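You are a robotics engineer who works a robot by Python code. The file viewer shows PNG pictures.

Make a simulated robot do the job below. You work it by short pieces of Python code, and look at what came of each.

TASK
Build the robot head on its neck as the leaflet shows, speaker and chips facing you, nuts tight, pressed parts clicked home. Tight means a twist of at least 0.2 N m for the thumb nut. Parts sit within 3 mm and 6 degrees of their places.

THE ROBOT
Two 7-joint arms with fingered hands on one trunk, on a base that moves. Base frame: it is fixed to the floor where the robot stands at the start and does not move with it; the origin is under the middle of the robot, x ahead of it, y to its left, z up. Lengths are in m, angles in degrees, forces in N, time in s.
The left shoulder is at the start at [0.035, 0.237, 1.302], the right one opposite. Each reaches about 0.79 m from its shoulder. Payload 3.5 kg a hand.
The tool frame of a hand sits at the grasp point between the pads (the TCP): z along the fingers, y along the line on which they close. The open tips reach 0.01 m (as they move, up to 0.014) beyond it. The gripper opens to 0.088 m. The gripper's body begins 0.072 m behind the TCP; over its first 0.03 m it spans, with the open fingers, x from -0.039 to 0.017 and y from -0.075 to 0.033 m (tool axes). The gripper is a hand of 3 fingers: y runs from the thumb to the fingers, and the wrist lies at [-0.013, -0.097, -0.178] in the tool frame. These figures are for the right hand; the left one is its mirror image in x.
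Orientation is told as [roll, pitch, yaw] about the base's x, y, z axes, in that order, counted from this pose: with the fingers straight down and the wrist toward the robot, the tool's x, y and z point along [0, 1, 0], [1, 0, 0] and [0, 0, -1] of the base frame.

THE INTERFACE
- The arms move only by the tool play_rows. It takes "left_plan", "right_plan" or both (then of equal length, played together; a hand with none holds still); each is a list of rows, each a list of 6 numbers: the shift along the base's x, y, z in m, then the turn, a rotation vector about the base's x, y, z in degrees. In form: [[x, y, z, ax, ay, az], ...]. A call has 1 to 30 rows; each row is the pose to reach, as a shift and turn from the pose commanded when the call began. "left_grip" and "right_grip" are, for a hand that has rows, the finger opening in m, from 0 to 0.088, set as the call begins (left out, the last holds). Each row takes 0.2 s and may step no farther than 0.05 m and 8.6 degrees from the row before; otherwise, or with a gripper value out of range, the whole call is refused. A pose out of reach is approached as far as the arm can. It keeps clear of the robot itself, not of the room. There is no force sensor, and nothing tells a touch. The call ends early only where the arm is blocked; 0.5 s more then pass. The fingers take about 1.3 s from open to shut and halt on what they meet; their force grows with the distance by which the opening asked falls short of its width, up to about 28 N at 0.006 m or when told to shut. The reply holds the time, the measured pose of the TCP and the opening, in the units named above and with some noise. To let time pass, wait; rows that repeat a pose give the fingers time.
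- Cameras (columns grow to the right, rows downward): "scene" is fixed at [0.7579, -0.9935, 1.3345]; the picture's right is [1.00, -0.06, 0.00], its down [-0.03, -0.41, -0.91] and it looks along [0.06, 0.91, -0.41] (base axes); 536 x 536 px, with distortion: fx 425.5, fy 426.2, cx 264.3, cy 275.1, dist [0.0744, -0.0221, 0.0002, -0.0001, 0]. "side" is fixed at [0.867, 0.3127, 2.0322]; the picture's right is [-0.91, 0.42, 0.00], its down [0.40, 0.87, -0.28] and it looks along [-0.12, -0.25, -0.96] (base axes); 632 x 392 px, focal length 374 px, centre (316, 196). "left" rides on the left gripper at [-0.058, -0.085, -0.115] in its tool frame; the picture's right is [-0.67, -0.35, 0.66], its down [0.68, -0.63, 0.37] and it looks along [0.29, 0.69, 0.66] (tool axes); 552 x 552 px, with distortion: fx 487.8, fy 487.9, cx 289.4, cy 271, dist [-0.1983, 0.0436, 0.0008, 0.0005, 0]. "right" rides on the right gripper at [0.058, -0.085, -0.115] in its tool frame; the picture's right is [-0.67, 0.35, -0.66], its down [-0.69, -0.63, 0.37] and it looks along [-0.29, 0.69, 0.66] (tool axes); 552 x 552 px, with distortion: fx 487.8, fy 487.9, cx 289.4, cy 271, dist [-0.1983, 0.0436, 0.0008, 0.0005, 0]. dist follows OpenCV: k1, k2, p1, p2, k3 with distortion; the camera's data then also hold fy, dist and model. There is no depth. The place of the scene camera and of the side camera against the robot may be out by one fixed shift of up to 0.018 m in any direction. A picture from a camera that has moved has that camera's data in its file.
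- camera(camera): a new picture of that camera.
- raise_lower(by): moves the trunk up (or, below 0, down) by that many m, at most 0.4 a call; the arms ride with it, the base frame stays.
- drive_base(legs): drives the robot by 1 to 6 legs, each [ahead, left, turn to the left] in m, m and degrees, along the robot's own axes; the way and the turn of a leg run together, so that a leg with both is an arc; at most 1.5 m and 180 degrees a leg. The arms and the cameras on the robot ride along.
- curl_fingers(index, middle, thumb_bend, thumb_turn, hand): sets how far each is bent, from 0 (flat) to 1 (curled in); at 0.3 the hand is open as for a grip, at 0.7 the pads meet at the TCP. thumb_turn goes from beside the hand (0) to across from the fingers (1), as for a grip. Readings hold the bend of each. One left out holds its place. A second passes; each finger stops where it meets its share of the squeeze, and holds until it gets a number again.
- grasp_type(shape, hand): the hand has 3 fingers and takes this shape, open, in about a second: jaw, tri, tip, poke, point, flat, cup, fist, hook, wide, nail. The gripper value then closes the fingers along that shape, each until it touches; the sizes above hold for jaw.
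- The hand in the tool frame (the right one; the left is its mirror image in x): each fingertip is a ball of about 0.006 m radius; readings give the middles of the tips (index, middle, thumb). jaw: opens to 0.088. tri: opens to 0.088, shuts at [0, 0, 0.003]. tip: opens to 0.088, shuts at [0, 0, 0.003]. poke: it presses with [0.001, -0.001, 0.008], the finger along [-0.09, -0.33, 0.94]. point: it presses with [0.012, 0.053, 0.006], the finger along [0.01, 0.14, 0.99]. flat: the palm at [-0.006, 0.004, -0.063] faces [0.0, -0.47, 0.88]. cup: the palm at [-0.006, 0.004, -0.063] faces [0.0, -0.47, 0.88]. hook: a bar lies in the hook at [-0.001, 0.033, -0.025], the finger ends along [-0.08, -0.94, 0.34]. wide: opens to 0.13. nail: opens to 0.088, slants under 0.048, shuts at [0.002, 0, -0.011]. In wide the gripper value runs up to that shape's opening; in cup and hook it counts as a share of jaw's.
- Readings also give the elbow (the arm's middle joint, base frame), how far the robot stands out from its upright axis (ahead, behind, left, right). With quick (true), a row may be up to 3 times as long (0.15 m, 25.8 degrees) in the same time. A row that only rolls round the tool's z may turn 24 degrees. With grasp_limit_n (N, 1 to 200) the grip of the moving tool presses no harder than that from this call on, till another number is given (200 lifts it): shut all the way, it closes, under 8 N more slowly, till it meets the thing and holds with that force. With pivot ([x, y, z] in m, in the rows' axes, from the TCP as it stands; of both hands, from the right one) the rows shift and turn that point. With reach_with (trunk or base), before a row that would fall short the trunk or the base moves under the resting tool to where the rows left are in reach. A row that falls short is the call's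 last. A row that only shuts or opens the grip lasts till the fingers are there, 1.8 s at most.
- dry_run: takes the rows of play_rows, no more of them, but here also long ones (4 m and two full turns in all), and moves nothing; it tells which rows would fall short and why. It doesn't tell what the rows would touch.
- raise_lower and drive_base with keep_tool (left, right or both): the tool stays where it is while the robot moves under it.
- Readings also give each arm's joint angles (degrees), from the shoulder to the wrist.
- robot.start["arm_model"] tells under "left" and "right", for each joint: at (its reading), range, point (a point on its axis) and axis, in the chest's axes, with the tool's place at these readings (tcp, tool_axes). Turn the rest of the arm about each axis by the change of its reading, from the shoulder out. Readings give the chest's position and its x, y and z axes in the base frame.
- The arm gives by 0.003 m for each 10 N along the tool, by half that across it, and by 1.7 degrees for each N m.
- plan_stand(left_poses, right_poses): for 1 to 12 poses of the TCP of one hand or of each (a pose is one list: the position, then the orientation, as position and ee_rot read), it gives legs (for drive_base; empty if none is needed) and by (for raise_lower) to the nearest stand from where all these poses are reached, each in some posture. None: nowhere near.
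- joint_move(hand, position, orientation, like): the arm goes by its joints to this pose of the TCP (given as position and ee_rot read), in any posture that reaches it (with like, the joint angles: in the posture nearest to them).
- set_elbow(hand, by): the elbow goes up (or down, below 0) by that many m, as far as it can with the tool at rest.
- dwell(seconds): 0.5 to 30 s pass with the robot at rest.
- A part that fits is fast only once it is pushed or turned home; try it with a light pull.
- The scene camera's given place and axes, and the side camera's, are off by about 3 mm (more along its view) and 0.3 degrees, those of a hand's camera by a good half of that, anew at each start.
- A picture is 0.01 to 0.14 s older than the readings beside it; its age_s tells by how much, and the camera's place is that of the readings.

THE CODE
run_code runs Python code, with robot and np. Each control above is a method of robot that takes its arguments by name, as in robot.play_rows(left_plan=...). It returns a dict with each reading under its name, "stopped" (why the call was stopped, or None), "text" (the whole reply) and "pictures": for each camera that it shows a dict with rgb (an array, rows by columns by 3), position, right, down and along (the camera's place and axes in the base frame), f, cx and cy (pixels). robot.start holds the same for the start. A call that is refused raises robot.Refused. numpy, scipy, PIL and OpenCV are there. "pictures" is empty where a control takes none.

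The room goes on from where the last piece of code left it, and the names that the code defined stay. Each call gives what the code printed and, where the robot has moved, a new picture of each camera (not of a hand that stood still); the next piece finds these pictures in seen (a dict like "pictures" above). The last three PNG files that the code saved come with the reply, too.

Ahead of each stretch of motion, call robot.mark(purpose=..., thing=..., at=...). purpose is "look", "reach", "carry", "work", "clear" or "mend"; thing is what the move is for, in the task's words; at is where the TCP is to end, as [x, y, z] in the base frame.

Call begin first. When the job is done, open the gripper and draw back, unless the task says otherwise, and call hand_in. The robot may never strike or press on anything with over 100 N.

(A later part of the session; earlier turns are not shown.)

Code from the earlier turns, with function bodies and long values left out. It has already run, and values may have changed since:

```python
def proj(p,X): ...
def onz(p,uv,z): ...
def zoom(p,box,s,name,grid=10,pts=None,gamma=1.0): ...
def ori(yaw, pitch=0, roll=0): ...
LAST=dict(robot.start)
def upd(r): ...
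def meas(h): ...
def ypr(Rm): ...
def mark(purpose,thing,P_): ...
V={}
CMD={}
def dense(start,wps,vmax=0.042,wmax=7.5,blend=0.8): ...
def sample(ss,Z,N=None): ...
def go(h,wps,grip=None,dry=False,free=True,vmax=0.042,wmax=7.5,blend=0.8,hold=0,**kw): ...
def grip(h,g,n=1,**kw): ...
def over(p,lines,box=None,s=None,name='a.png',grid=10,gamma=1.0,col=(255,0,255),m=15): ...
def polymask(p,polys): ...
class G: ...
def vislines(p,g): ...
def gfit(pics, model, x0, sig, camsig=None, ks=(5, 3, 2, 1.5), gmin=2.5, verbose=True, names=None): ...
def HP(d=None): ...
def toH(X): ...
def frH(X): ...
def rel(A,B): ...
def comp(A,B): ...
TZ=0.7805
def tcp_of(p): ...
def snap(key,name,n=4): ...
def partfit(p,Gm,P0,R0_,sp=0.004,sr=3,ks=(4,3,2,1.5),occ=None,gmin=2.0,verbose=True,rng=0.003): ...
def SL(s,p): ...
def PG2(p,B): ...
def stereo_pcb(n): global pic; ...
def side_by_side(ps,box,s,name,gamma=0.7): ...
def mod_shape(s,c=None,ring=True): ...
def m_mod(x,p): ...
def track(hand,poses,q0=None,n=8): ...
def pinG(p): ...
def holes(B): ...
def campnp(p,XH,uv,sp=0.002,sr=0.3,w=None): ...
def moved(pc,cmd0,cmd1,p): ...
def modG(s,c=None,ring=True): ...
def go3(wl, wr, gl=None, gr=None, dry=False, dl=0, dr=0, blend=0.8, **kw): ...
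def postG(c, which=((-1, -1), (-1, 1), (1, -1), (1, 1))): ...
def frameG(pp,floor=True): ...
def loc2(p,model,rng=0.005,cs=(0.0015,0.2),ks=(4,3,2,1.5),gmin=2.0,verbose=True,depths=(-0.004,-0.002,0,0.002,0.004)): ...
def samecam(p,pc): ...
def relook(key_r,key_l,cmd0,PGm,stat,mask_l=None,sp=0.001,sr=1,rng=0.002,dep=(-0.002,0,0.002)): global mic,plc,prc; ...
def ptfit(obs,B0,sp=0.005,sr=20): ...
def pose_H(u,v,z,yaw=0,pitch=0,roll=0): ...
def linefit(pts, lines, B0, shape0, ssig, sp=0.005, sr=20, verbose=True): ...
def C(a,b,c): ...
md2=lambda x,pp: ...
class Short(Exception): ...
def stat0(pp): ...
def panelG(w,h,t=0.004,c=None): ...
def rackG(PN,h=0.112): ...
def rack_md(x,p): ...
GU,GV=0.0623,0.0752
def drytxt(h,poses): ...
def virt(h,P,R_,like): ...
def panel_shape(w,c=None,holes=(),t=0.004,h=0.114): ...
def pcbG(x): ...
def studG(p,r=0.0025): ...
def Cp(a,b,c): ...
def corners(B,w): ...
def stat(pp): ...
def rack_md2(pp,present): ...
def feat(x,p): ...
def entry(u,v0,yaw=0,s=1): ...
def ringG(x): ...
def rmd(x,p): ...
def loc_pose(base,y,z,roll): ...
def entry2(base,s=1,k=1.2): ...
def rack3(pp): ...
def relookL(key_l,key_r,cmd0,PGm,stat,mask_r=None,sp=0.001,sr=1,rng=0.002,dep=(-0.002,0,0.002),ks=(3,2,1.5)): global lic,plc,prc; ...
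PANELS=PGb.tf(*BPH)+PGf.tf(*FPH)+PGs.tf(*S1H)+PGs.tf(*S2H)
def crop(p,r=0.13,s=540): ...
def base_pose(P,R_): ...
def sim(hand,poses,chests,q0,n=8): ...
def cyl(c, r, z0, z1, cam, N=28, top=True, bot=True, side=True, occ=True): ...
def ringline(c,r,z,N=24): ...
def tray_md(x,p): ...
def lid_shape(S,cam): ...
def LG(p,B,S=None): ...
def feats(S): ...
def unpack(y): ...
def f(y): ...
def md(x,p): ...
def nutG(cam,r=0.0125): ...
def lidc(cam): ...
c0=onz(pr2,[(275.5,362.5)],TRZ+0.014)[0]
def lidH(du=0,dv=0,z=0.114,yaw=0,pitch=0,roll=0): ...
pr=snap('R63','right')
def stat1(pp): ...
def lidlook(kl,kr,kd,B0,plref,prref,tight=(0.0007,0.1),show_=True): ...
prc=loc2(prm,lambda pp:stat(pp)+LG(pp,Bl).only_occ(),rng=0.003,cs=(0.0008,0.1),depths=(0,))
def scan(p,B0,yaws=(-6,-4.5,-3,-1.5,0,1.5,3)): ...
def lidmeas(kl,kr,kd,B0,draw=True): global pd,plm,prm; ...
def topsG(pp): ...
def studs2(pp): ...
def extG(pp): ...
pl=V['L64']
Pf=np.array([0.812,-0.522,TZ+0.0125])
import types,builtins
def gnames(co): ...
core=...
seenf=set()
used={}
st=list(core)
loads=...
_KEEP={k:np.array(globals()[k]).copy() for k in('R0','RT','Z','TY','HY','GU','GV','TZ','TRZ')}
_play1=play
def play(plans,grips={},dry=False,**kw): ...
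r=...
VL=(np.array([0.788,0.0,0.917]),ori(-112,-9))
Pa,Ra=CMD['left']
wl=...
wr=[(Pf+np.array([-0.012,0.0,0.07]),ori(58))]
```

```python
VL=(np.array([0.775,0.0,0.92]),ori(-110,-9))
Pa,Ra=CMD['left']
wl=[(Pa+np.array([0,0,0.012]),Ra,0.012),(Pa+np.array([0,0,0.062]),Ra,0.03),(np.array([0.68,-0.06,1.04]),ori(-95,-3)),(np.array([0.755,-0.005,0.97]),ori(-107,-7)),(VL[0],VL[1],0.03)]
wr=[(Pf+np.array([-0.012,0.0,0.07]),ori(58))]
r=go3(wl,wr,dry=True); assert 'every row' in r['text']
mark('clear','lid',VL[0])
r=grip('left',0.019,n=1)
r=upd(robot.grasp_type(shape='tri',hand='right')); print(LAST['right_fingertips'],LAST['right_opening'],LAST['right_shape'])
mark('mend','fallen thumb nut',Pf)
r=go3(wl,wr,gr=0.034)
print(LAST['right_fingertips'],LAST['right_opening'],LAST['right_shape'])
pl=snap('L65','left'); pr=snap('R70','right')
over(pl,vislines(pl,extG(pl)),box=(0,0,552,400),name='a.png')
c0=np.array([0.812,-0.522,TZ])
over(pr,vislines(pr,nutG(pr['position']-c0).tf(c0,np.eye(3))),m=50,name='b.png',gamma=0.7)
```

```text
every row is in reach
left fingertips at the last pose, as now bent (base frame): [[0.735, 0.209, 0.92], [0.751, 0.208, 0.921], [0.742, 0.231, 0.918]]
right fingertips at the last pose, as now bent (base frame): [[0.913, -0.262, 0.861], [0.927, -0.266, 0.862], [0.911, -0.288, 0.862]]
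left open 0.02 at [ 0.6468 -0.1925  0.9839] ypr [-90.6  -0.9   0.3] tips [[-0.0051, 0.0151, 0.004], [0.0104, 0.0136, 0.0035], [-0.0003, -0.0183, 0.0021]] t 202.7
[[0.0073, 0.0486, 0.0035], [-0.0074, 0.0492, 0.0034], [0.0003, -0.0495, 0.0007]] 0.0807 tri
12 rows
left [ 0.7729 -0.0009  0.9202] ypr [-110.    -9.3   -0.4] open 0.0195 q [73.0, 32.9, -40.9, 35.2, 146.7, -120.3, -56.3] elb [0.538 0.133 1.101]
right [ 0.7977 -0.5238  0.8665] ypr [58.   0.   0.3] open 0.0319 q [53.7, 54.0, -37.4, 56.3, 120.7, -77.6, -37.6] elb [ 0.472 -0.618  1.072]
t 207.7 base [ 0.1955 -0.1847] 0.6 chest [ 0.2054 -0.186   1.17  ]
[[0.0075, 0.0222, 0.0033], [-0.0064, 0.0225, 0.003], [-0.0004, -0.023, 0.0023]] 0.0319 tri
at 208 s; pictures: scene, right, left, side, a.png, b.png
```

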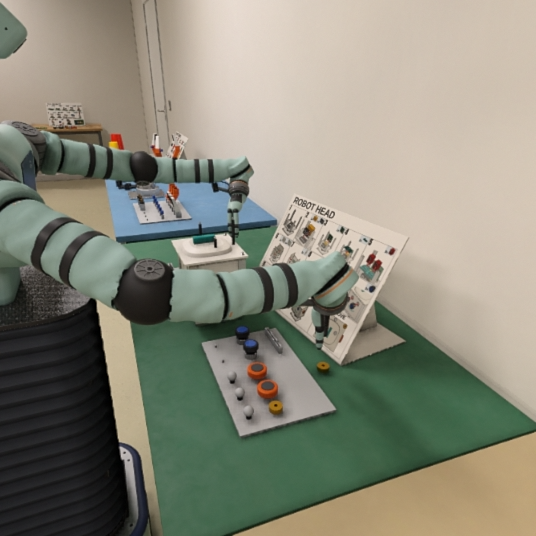

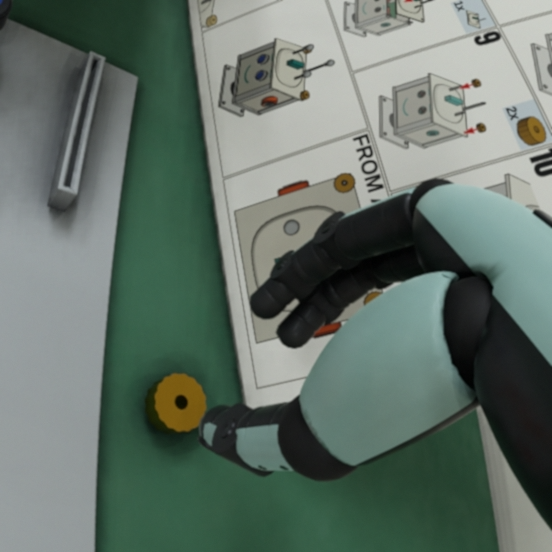

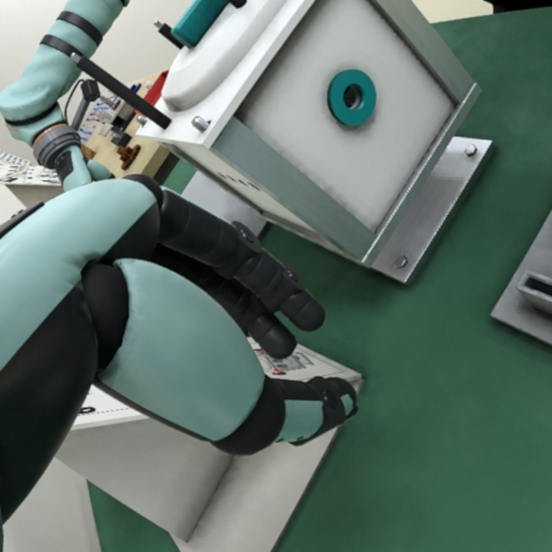

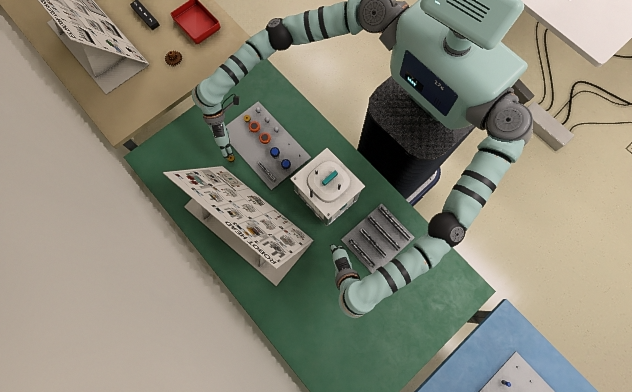

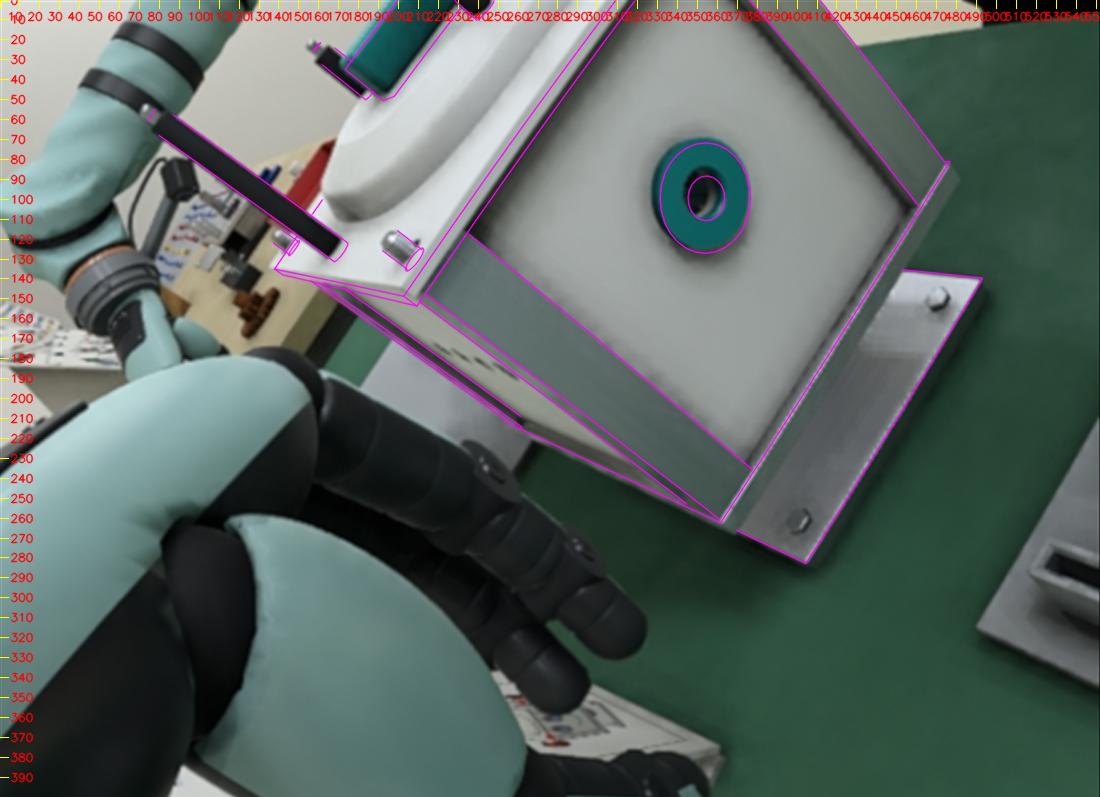

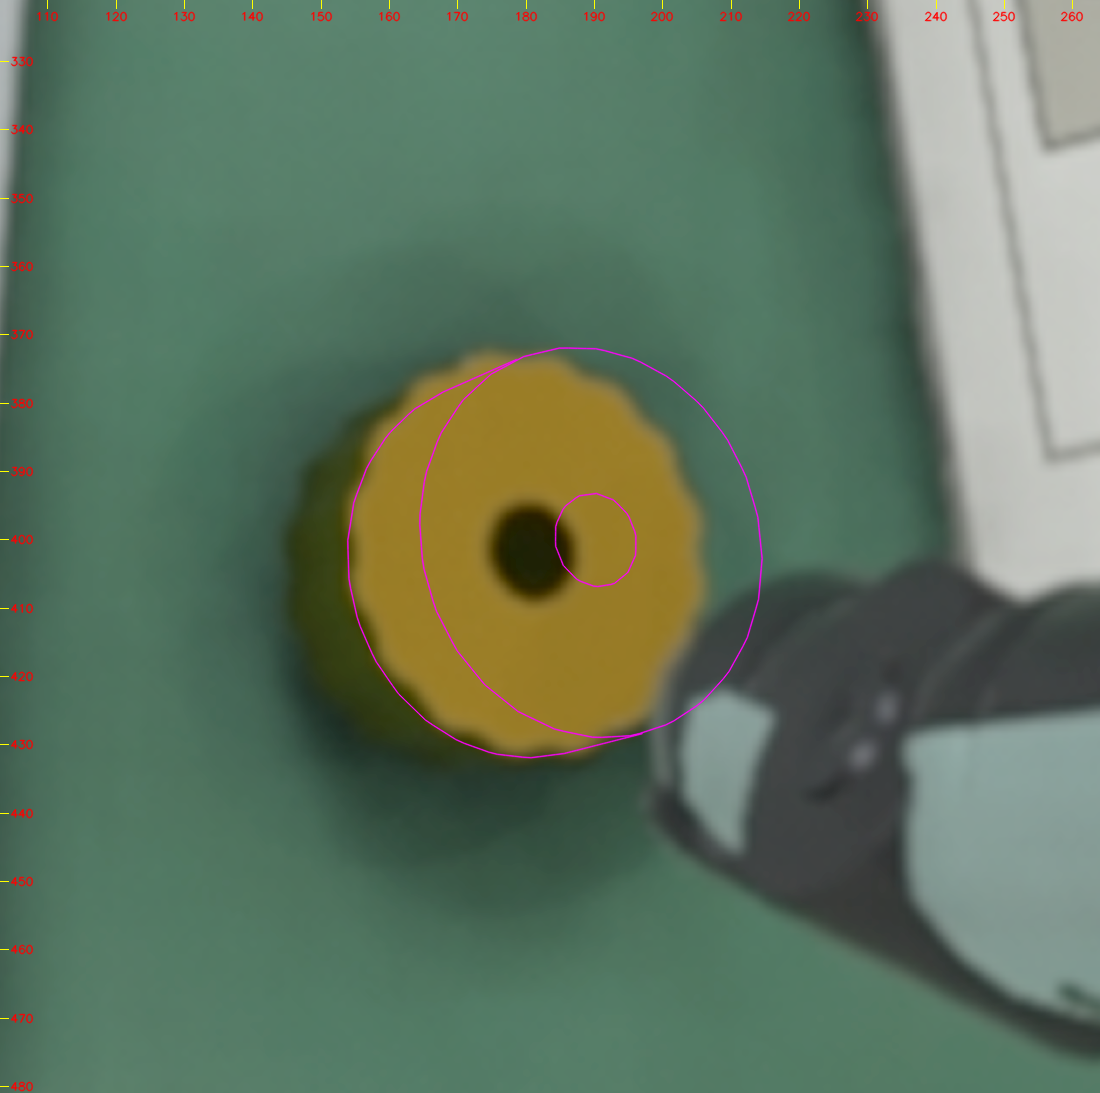

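```python
c0=onz(pr,[(181,401.7)],TZ+0.014)[0]; print(c0, tcp_of(pr)[0], CMD['right'][0])
nP,nR=partfit(pr,nutG,np.r_[c0[:2],TZ],np.eye(3),sp=(0.003,0.003,0.004),sr=0.01,rng=0); print(nP)
zoom(pr,(480,80,552,170),10,'a.png')
zoom(V['L55'] if False else V['L60'],(235,140,300,200),14,'b.png',gamma=0.7)
plc=loc2(pl,extG,rng=0.003); plc['cmd']=CMD['left']
over(plc,vislines(plc,extG(plc)),box=(120,90,230,170),name='c.png')
```

```text
[ 0.8075 -0.5232  0.7945] [ 0.7976 -0.5259  0.8649] [ 0.8   -0.522  0.863]
fit [ 0.0002  0.0001 -0.0004  0.0001 -0.0001  0.    ] sd [0.0003 0.0001 0.0006 0.01   0.01   0.01  ]
[(59, 0.24)]
[ 0.8077 -0.5231  0.7801]
left cam shift [-0.7 -0.5 -0.8] in tool [-0.5  0.5  0.9] rot [-0.22  0.08 -0.01] score 0.87
at 208 s; pictures: a.png, b.png, c.png
```

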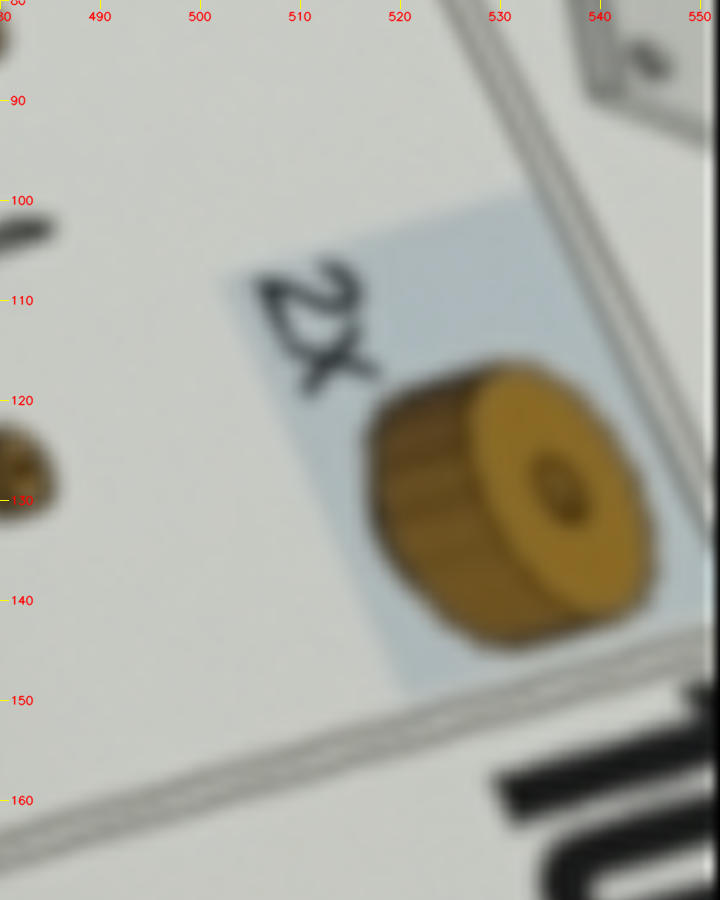

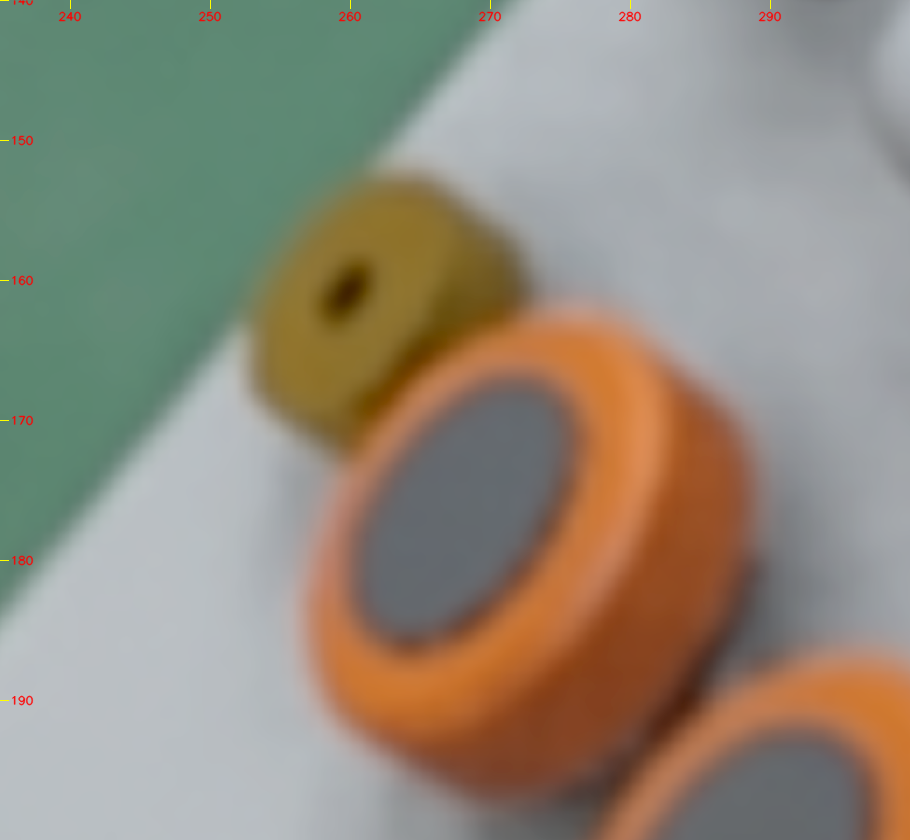

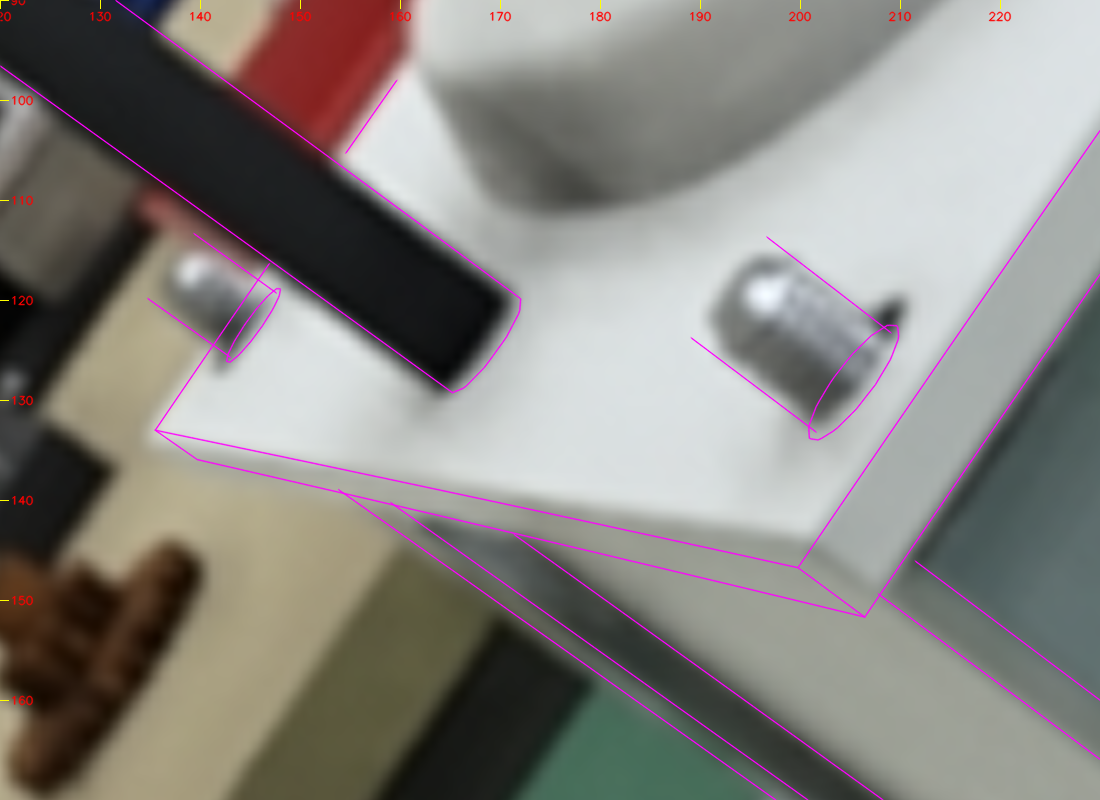

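```python
Rn=CMD['right'][1]
Pn=CMD['right'][0]+(np.r_[nP[:2],TZ+0.012]-tcp_of(pr)[0])-0.0007*Rn[:,1]
wr=[(Pn+np.array([0,0,0.025]),Rn,0.025),(Pn,Rn,0.012)]
r=go('right',wr,free=False,dry=True); assert 'every row' in r['text']
r=go('right',wr,free=False)
pr2=snap('R71','right')
prm=moved(pr,pr['cmd'],CMD['right'],pr2)
nP2,nR2=partfit(prm,nutG,nP,nR,sp=(0.002,0.002,0.001),sr=0.01,rng=0.003)
print('nut in tool',rel(tcp_of(prm),(nP2,nR2))[0]*1000,LAST['right_fingertips'])
over(prm,vislines(prm,nutG(prm['position']-nP2).tf(nP2,nR2)),box=(180,270,350,450),name='a.png',gamma=0.7)
```

```text
every row is in reach
right fingertips at the last pose, as now bent (base frame): [[0.923, -0.246, 0.79], [0.936, -0.25, 0.79], [0.917, -0.293, 0.79]]
right 6 rows; at [ 0.8099 -0.5224  0.793 ] ypr [58.   0.   0.3] err mm [ 0.2 -2.6  2.4] open 0.0319 t 209.8
fit [ 0.0003  0.0003 -0.0005  0.     -0.0001  0.    ] sd [0.0003 0.0002 0.0004 0.01   0.01   0.01  ]
[(42, 0.32)]
nut in tool [-0.5953  1.1396 12.6661] [[0.0075, 0.0222, 0.0033], [-0.0064, 0.0225, 0.003], [-0.0004, -0.023, 0.0023]]
at 210 s; pictures: scene, right, side, a.png
```

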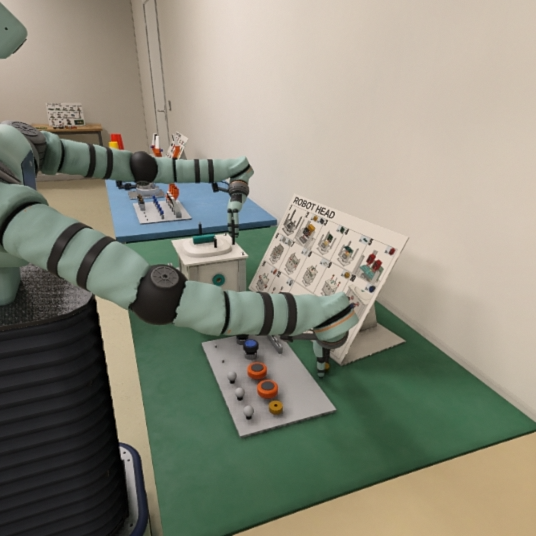

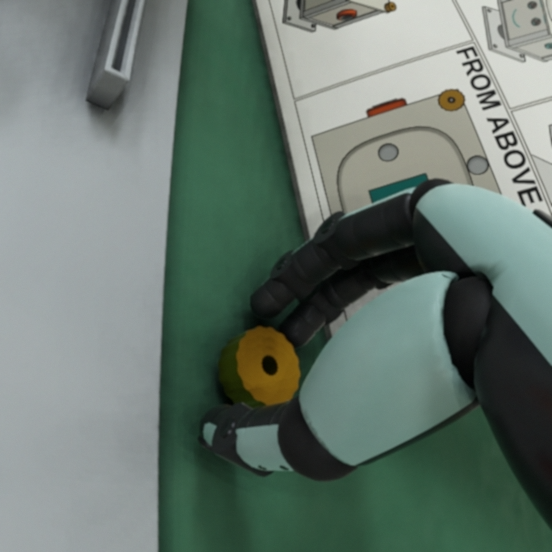

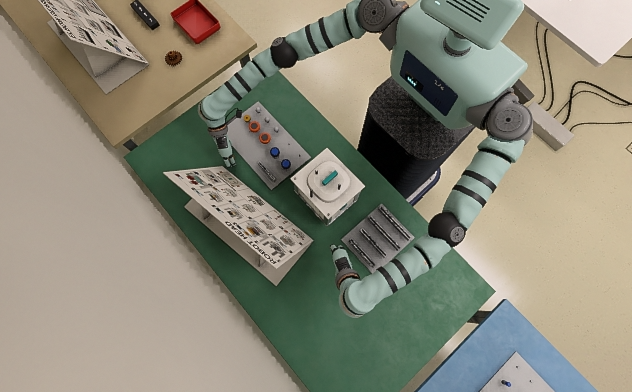

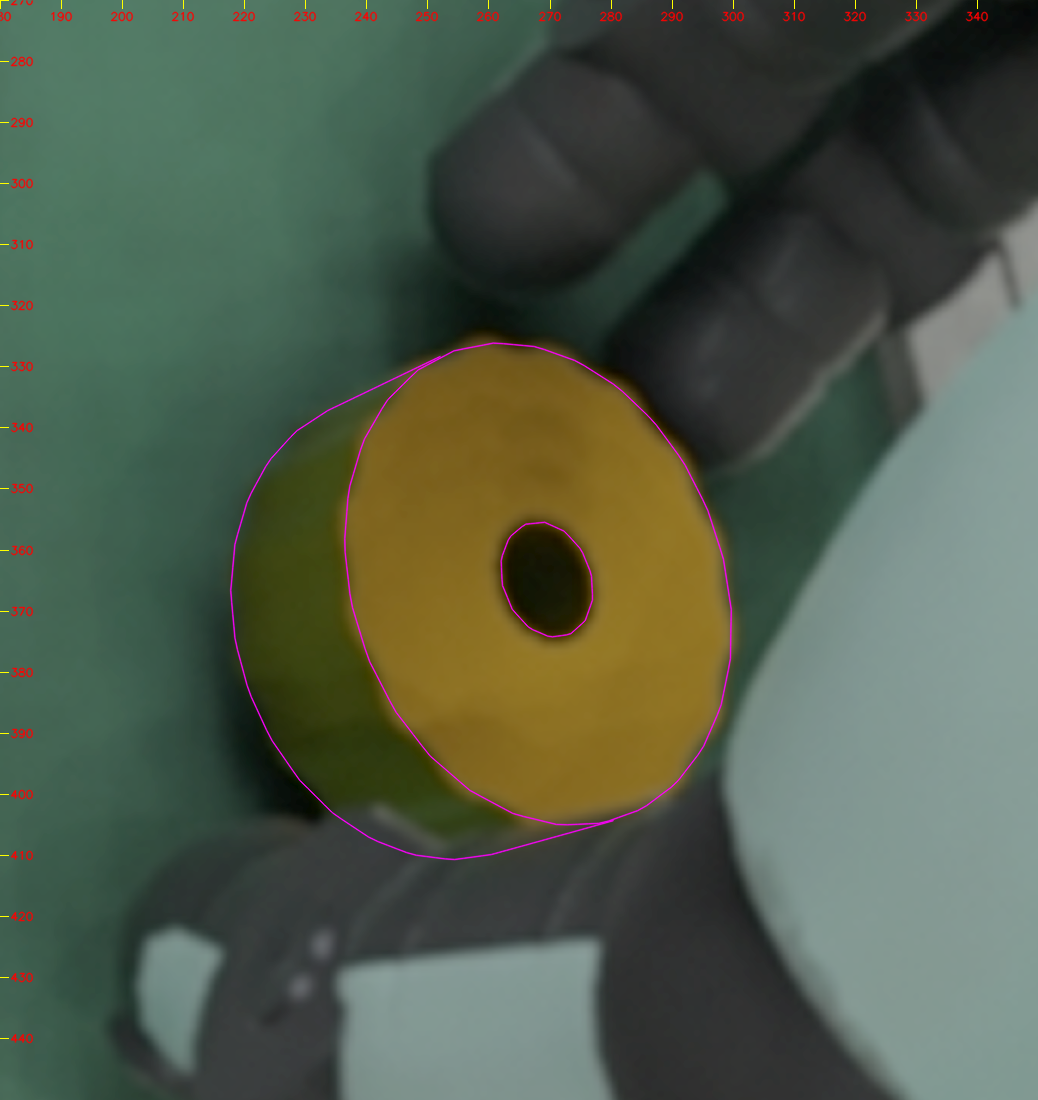

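```python
r=grip('right',0.0,n=2,grasp_limit_n=6)
pr3=snap('R72','right'); prm=moved(pr,pr['cmd'],CMD['right'],pr3)
nP3,nR3=partfit(prm,nutG,nP2,nR2,sp=(0.002,0.002,0.0003),sr=0.01,rng=0.003)
print('nut in tool',rel(tcp_of(prm),(nP3,nR3))[0]*1000)
over(prm,vislines(prm,nutG(prm['position']-nP3).tf(nP3,nR3)),box=(180,270,350,450),name='a.png',gamma=0.7)
```

```text
right open 0.0181 at [ 0.8097 -0.5227  0.7928] ypr [58.1 -0.1  0.4] tips [[0.0067, 0.0149, 0.0032], [-0.0066, 0.0162, 0.0042], [0.0007, -0.0163, 0.0032]] t 211.0
fit [ 0.0001 -0.0001  0.      0.0001  0.     -0.    ] sd [0.0002 0.0001 0.0003 0.01   0.01   0.01  ]
[(32, 0.34)]
nut in tool [-0.8473  0.7115 12.8154]
at 211 s; pictures: scene, right, side, a.png
```

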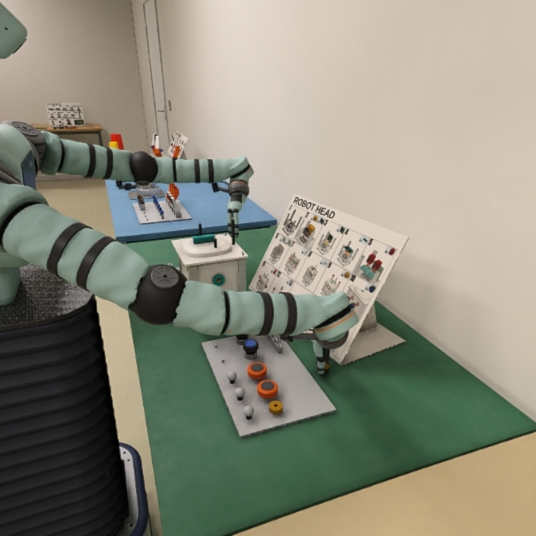

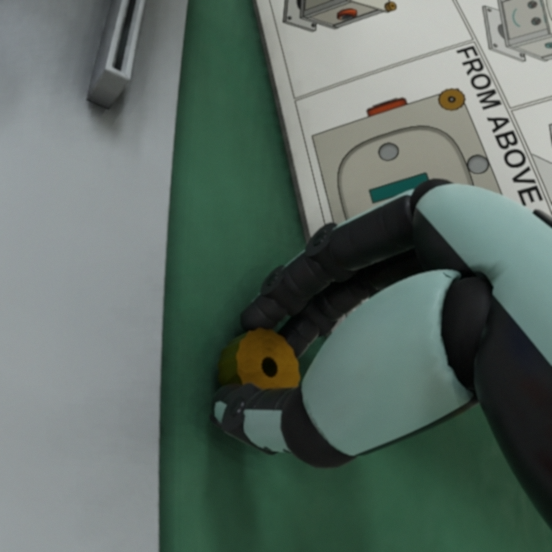

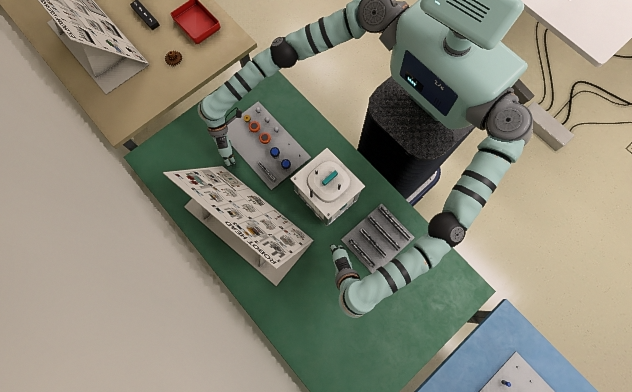

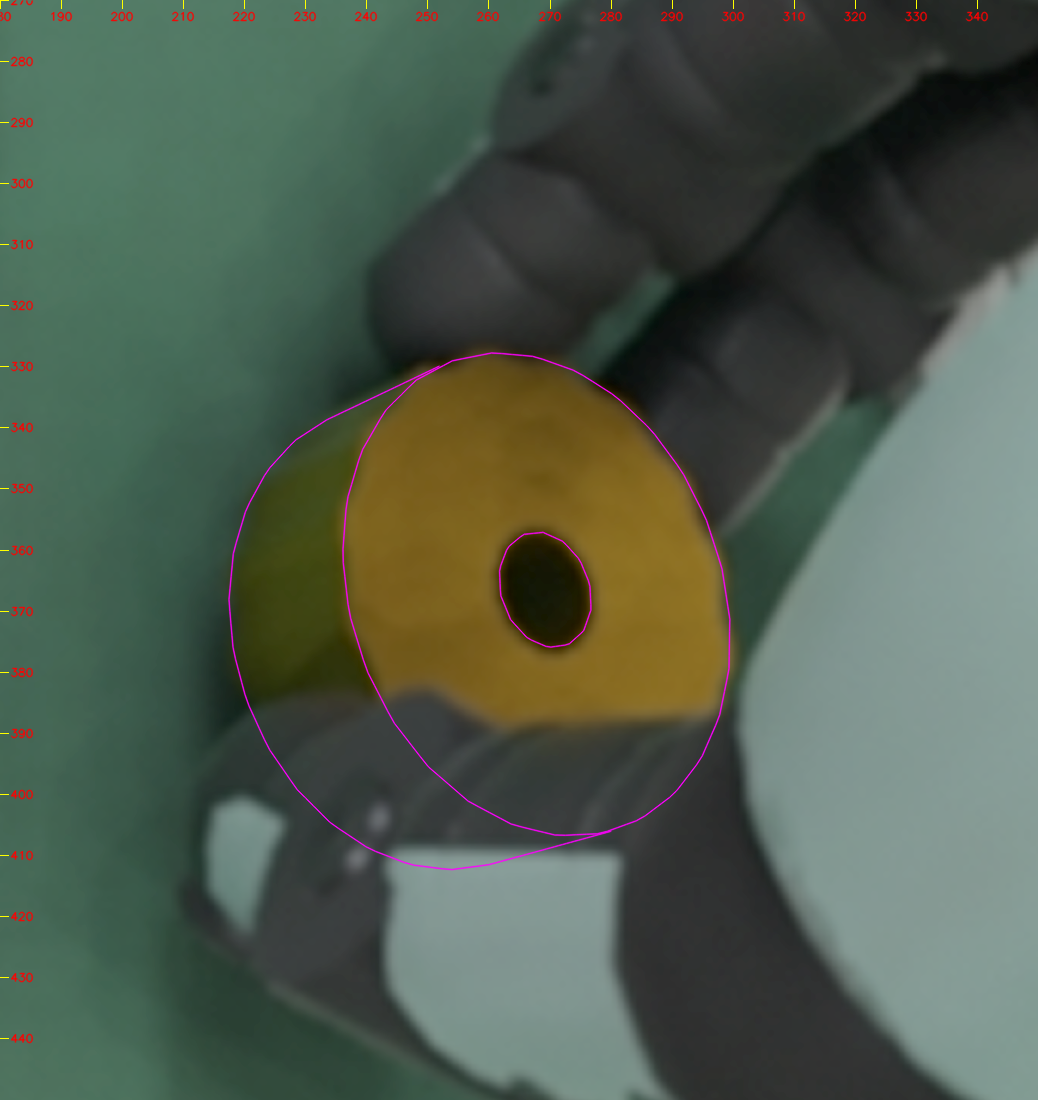

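```python
nut_t=rel(tcp_of(prm),(nP3,nR3)); nut_off=nut_t[0].copy()
def nutpose(s,zb,yaw,d=(0,0),off=None):
    # TCP pose with the nut's underside centre at stud s (+1 left), height zb in H
    off=nut_off if off is None else off
    Rm=ori(yaw); return (frH([GU+d[0],s*GV+d[1],zb])-Rm@off,Rm)
Pa,Ra=CMD['right']
for y0 in(150,135):
    wr=[(Pa+np.array([0,0,0.016]),Ra,0.008),(np.array([0.80,-0.49,0.90]),ori(70)),(np.array([0.77,-0.33,1.0]),ori(95)),(np.array([0.765,-0.19,1.0]),ori(120)),nutpose(1,0.145,y0)+(0.03,),nutpose(1,0.134,y0)+(0.012,)]
    ps=sample(*dense(CMD['right'],wr,0.042,7.5,0.8)); print(len(ps))
    print(drytxt('right',[ps[i] for i in range(1,len(ps),2)]+[ps[-1]]+[nutpose(1,0.126,y) for y in np.arange(y0-20,-100,-15)]))
```

```text
19
right hand would fall short: row 8, 9, 10, 25, 26 (row 8: the arm is stretched; short by 0.003 m and 1.0 degrees; no clear posture reaches the last pose from here; it does with the base 0.1 m ahead and 0.0 to the left; it does with the tool turned by [29.0, 6.0, 0.0] degrees about the base axes; with reach_with the robot looks for a place from which the rows are in reach)
18
right hand would fall short: row 24, 25 (row 24: the arm would meet the robot's body; short by 0.0 m and 14.0 degrees; no clear posture reaches the last pose from here; it does with the base 0.1 m ahead and 0.0 to the left; it does with the tool turned by [29.0, 6.0, 0.0] degrees about the base axes; with reach_with the robot looks for a place from which the rows are in reach)
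at 211 s; pictures: scene, side
```

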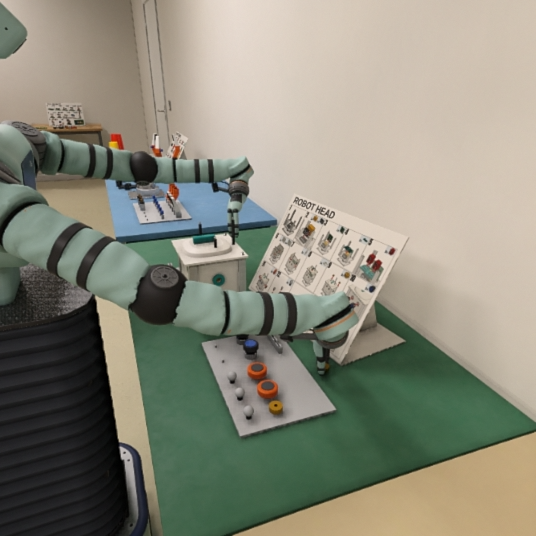

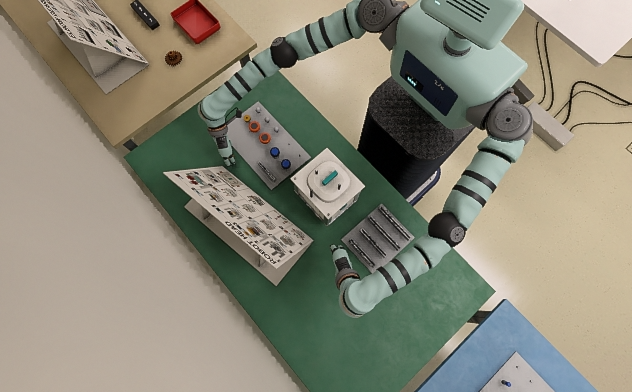

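```python
y0=125
wr=[(Pa+np.array([0,0,0.018]),Ra,0.008),(np.array([0.795,-0.49,0.89]),ori(68)),(np.array([0.768,-0.34,1.0]),ori(92)),(np.array([0.762,-0.19,1.0]),ori(112)),nutpose(1,0.146,y0)+(0.03,),nutpose(1,0.132,y0)+(0.01,)]
r=go('right',wr,free=False,dry=True); assert 'every row' in r['text']
mark('carry','thumb nut',nutpose(1,0.126,y0)[0])
r=go('right',wr,free=False); print(LAST['right_fingertips'])
pl=snap('L66','left'); pr=snap('R73','right')
plm=moved(plc,plc['cmd'],CMD['left'],pl)
NB=comp(tcp_of(pr),nut_t)
def nutfull(cam,hub=0.006): return cyl((0,0),0.0125,0.004,0.014,cam)+ringline((0,0),0.003,0.014,14)+cyl((0,0),hub,0,0.004,cam,top=False,N=16)
def NG(p,B): return nutfull((p['position']-B[0])@B[1]).tf(*B)
over(pr,vislines(pr,extG(pr)+NG(pr,NB)),box=(0,100,450,552),name='a.png',gamma=0.8)
over(plm,vislines(plm,extG(plm)+NG(plm,NB)),box=(120,40,260,170),name='b.png',gamma=0.8)
```

```text
every row is in reach
right fingertips at the last pose, as now bent (base frame): [[0.704, 0.095, 0.982], [0.712, 0.107, 0.981], [0.732, 0.081, 0.982]]
right 19 rows; at [ 0.716  -0.1172  0.9851] ypr [124.8  -0.1   0. ] err mm [-1.3 -2.1  2.8] open 0.0174 t 215.7
[[0.0075, 0.0139, 0.0032], [-0.0066, 0.0162, 0.0042], [0.0014, -0.0156, 0.0027]]
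at 216 s; pictures: scene, right, side, a.png, b.png
```

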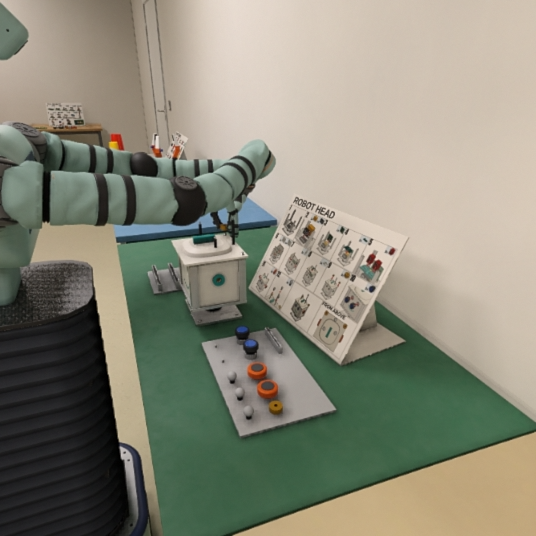

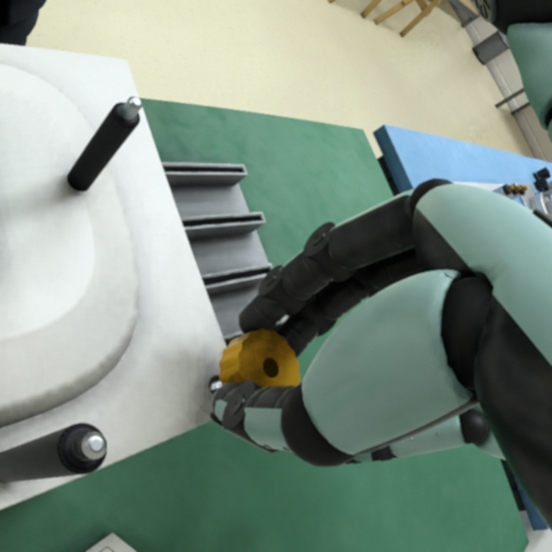

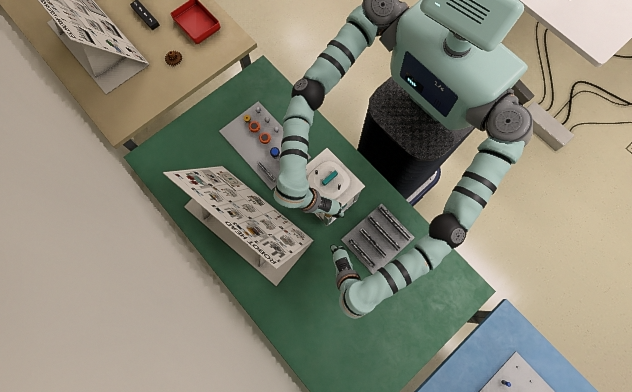

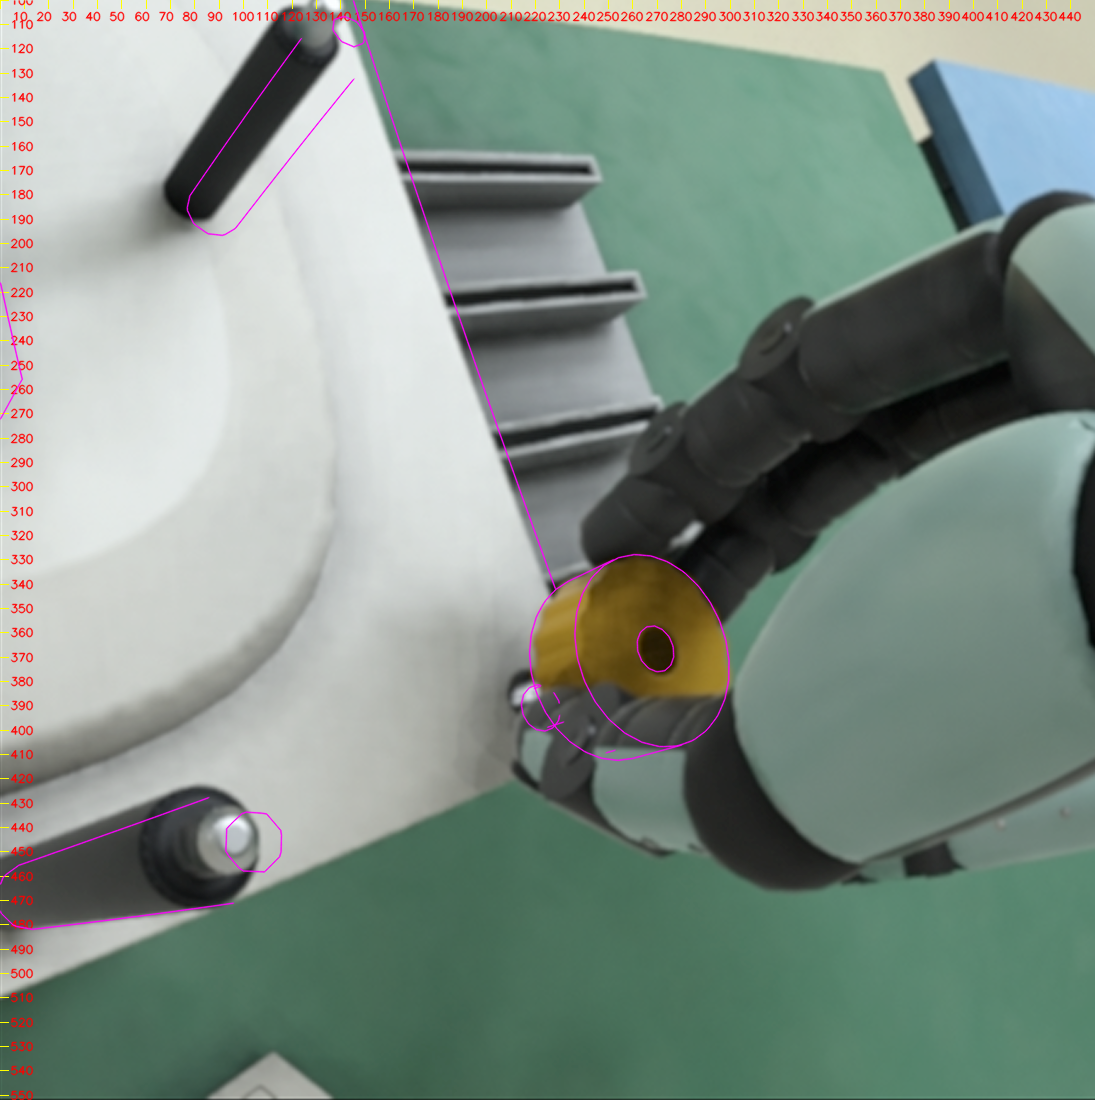

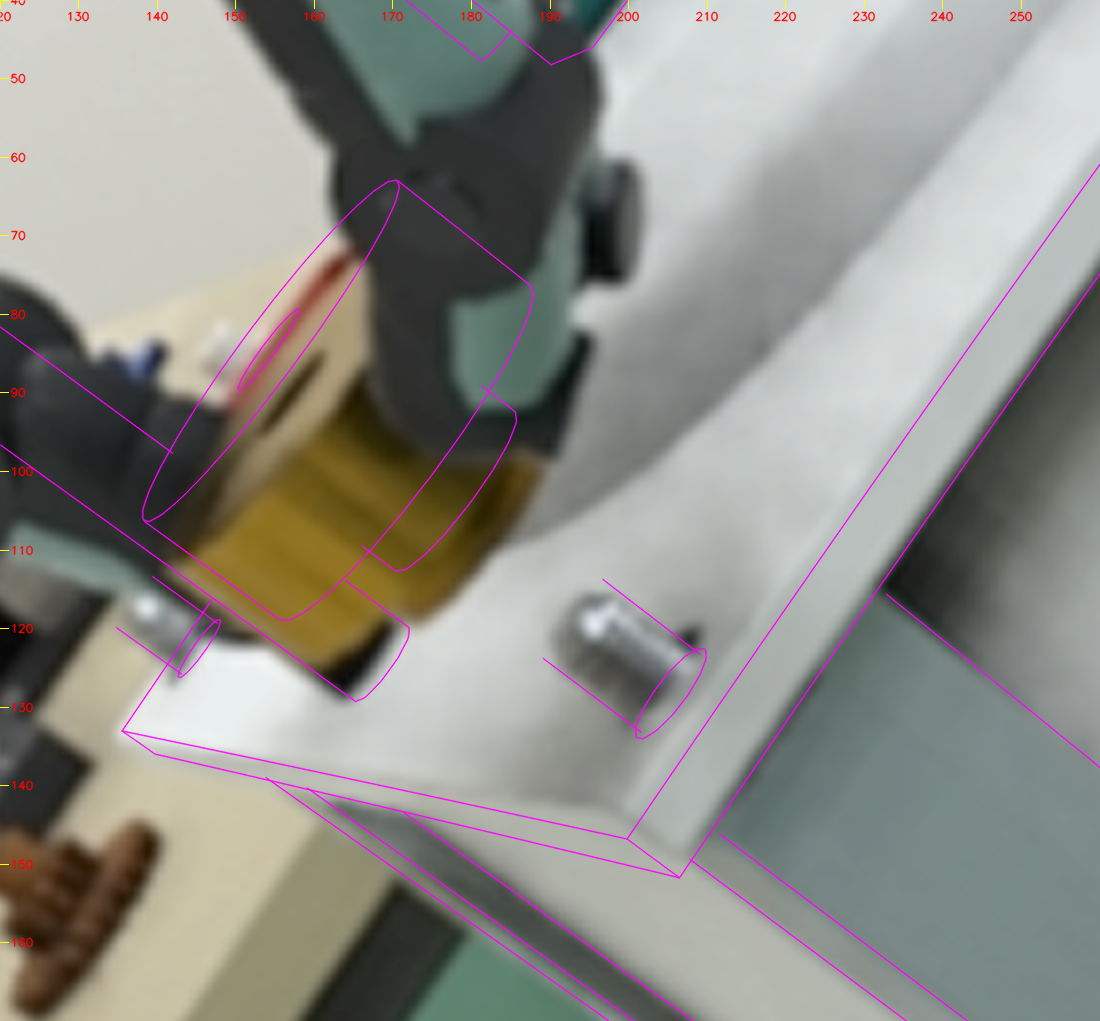

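```python
def frameX(pp): return frameG(pp)+PANELS
def studs3(pp,du=0,dv=0):
    g=G(); c=toH(pp['position'])
    for s in(-1,1): g=g+cyl((GU,s*GV),0.0025,0.1185,0.124,c,N=10,bot=False,top=False,occ=False)
    return g.tf(*HP())
# lid pose on the frame, from the left viewer and the earlier right view
p69=V['R69']; p69=samecam(p69,prc); p69['mask']=polymask(p69,[[(320,0),(552,0),(552,30),(390,55),(345,85),(325,80),(305,60),(305,40)]])
def md(x,p): return frameX(p)+LG(p,lidH(x[0],x[1],0.1143+x[2],x[3]))+studs3(p)
x,(plc2,p69c)=gfit([plc,p69],md,[0,0,0,0.4],[0.001,0.001,0.0006,0.5],camsig=[(0.001,0.15)]*2,ks=(3,2,1.5,1.5),names=['du','dv','dz','yaw'])
LIDH=lidH(x[0],x[1],0.1143+x[2],x[3]); plc=plc2; plc['cmd']=V['L65']['cmd']
def extG(pp): return frameX(pp)+LG(pp,LIDH)+studs3(pp)
plm=moved(plc,plc['cmd'],CMD['left'],pl)
def lidonly(pp): return LG(pp,LIDH)+studs3(pp)
pr['mask']=polymask(pr,[[(215,325),(305,325),(305,420),(215,420)]])
prc=loc2(pr,lidonly,rng=0.005,cs=(0.002,0.2)); prc.pop('mask'); prc['cmd']=CMD['right']
NB=comp(tcp_of(prc),nut_t); print('nut by right cam',toH(NB[0])-np.array([GU,GV,0.126]))
def nutfull(cam,hub=0.009): return cyl((0,0),0.0125,0.004,0.014,cam)+ringline((0,0),0.003,0.014,14)+cyl((0,0),hub,0,0.004,cam,top=False,N=16)
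over(prc,vislines(prc,lidonly(prc)+NG(prc,NB)),box=(0,40,330,552),name='a.png',gamma=0.8)
over(plm,vislines(plm,extG(plm)+NG(plm,NB)),box=(130,60,230,160),name='b.png',gamma=0.8)
```

```text
du=-0.0001(0.0001)  dv=-0.0016(0.0002)  dz=0.0005(0.0001)  yaw=0.3954(0.0541)
[(356, 0.39), (329, 0.36)]
  cam 0 [0.2 0.2 1.5] [ 0.14 -0.08 -0.06]
  cam 1 [-0.3 -0.2  0.7] [-0.2   0.02 -0.07]
right cam shift [ 0.6  0.8 -1.3] in tool [-1.   0.3  1.3] rot [-0.25  0.34  0.02] score 0.9
nut by right cam [-0.0007 -0.0016  0.0089]
at 216 s; pictures: a.png, b.png
```

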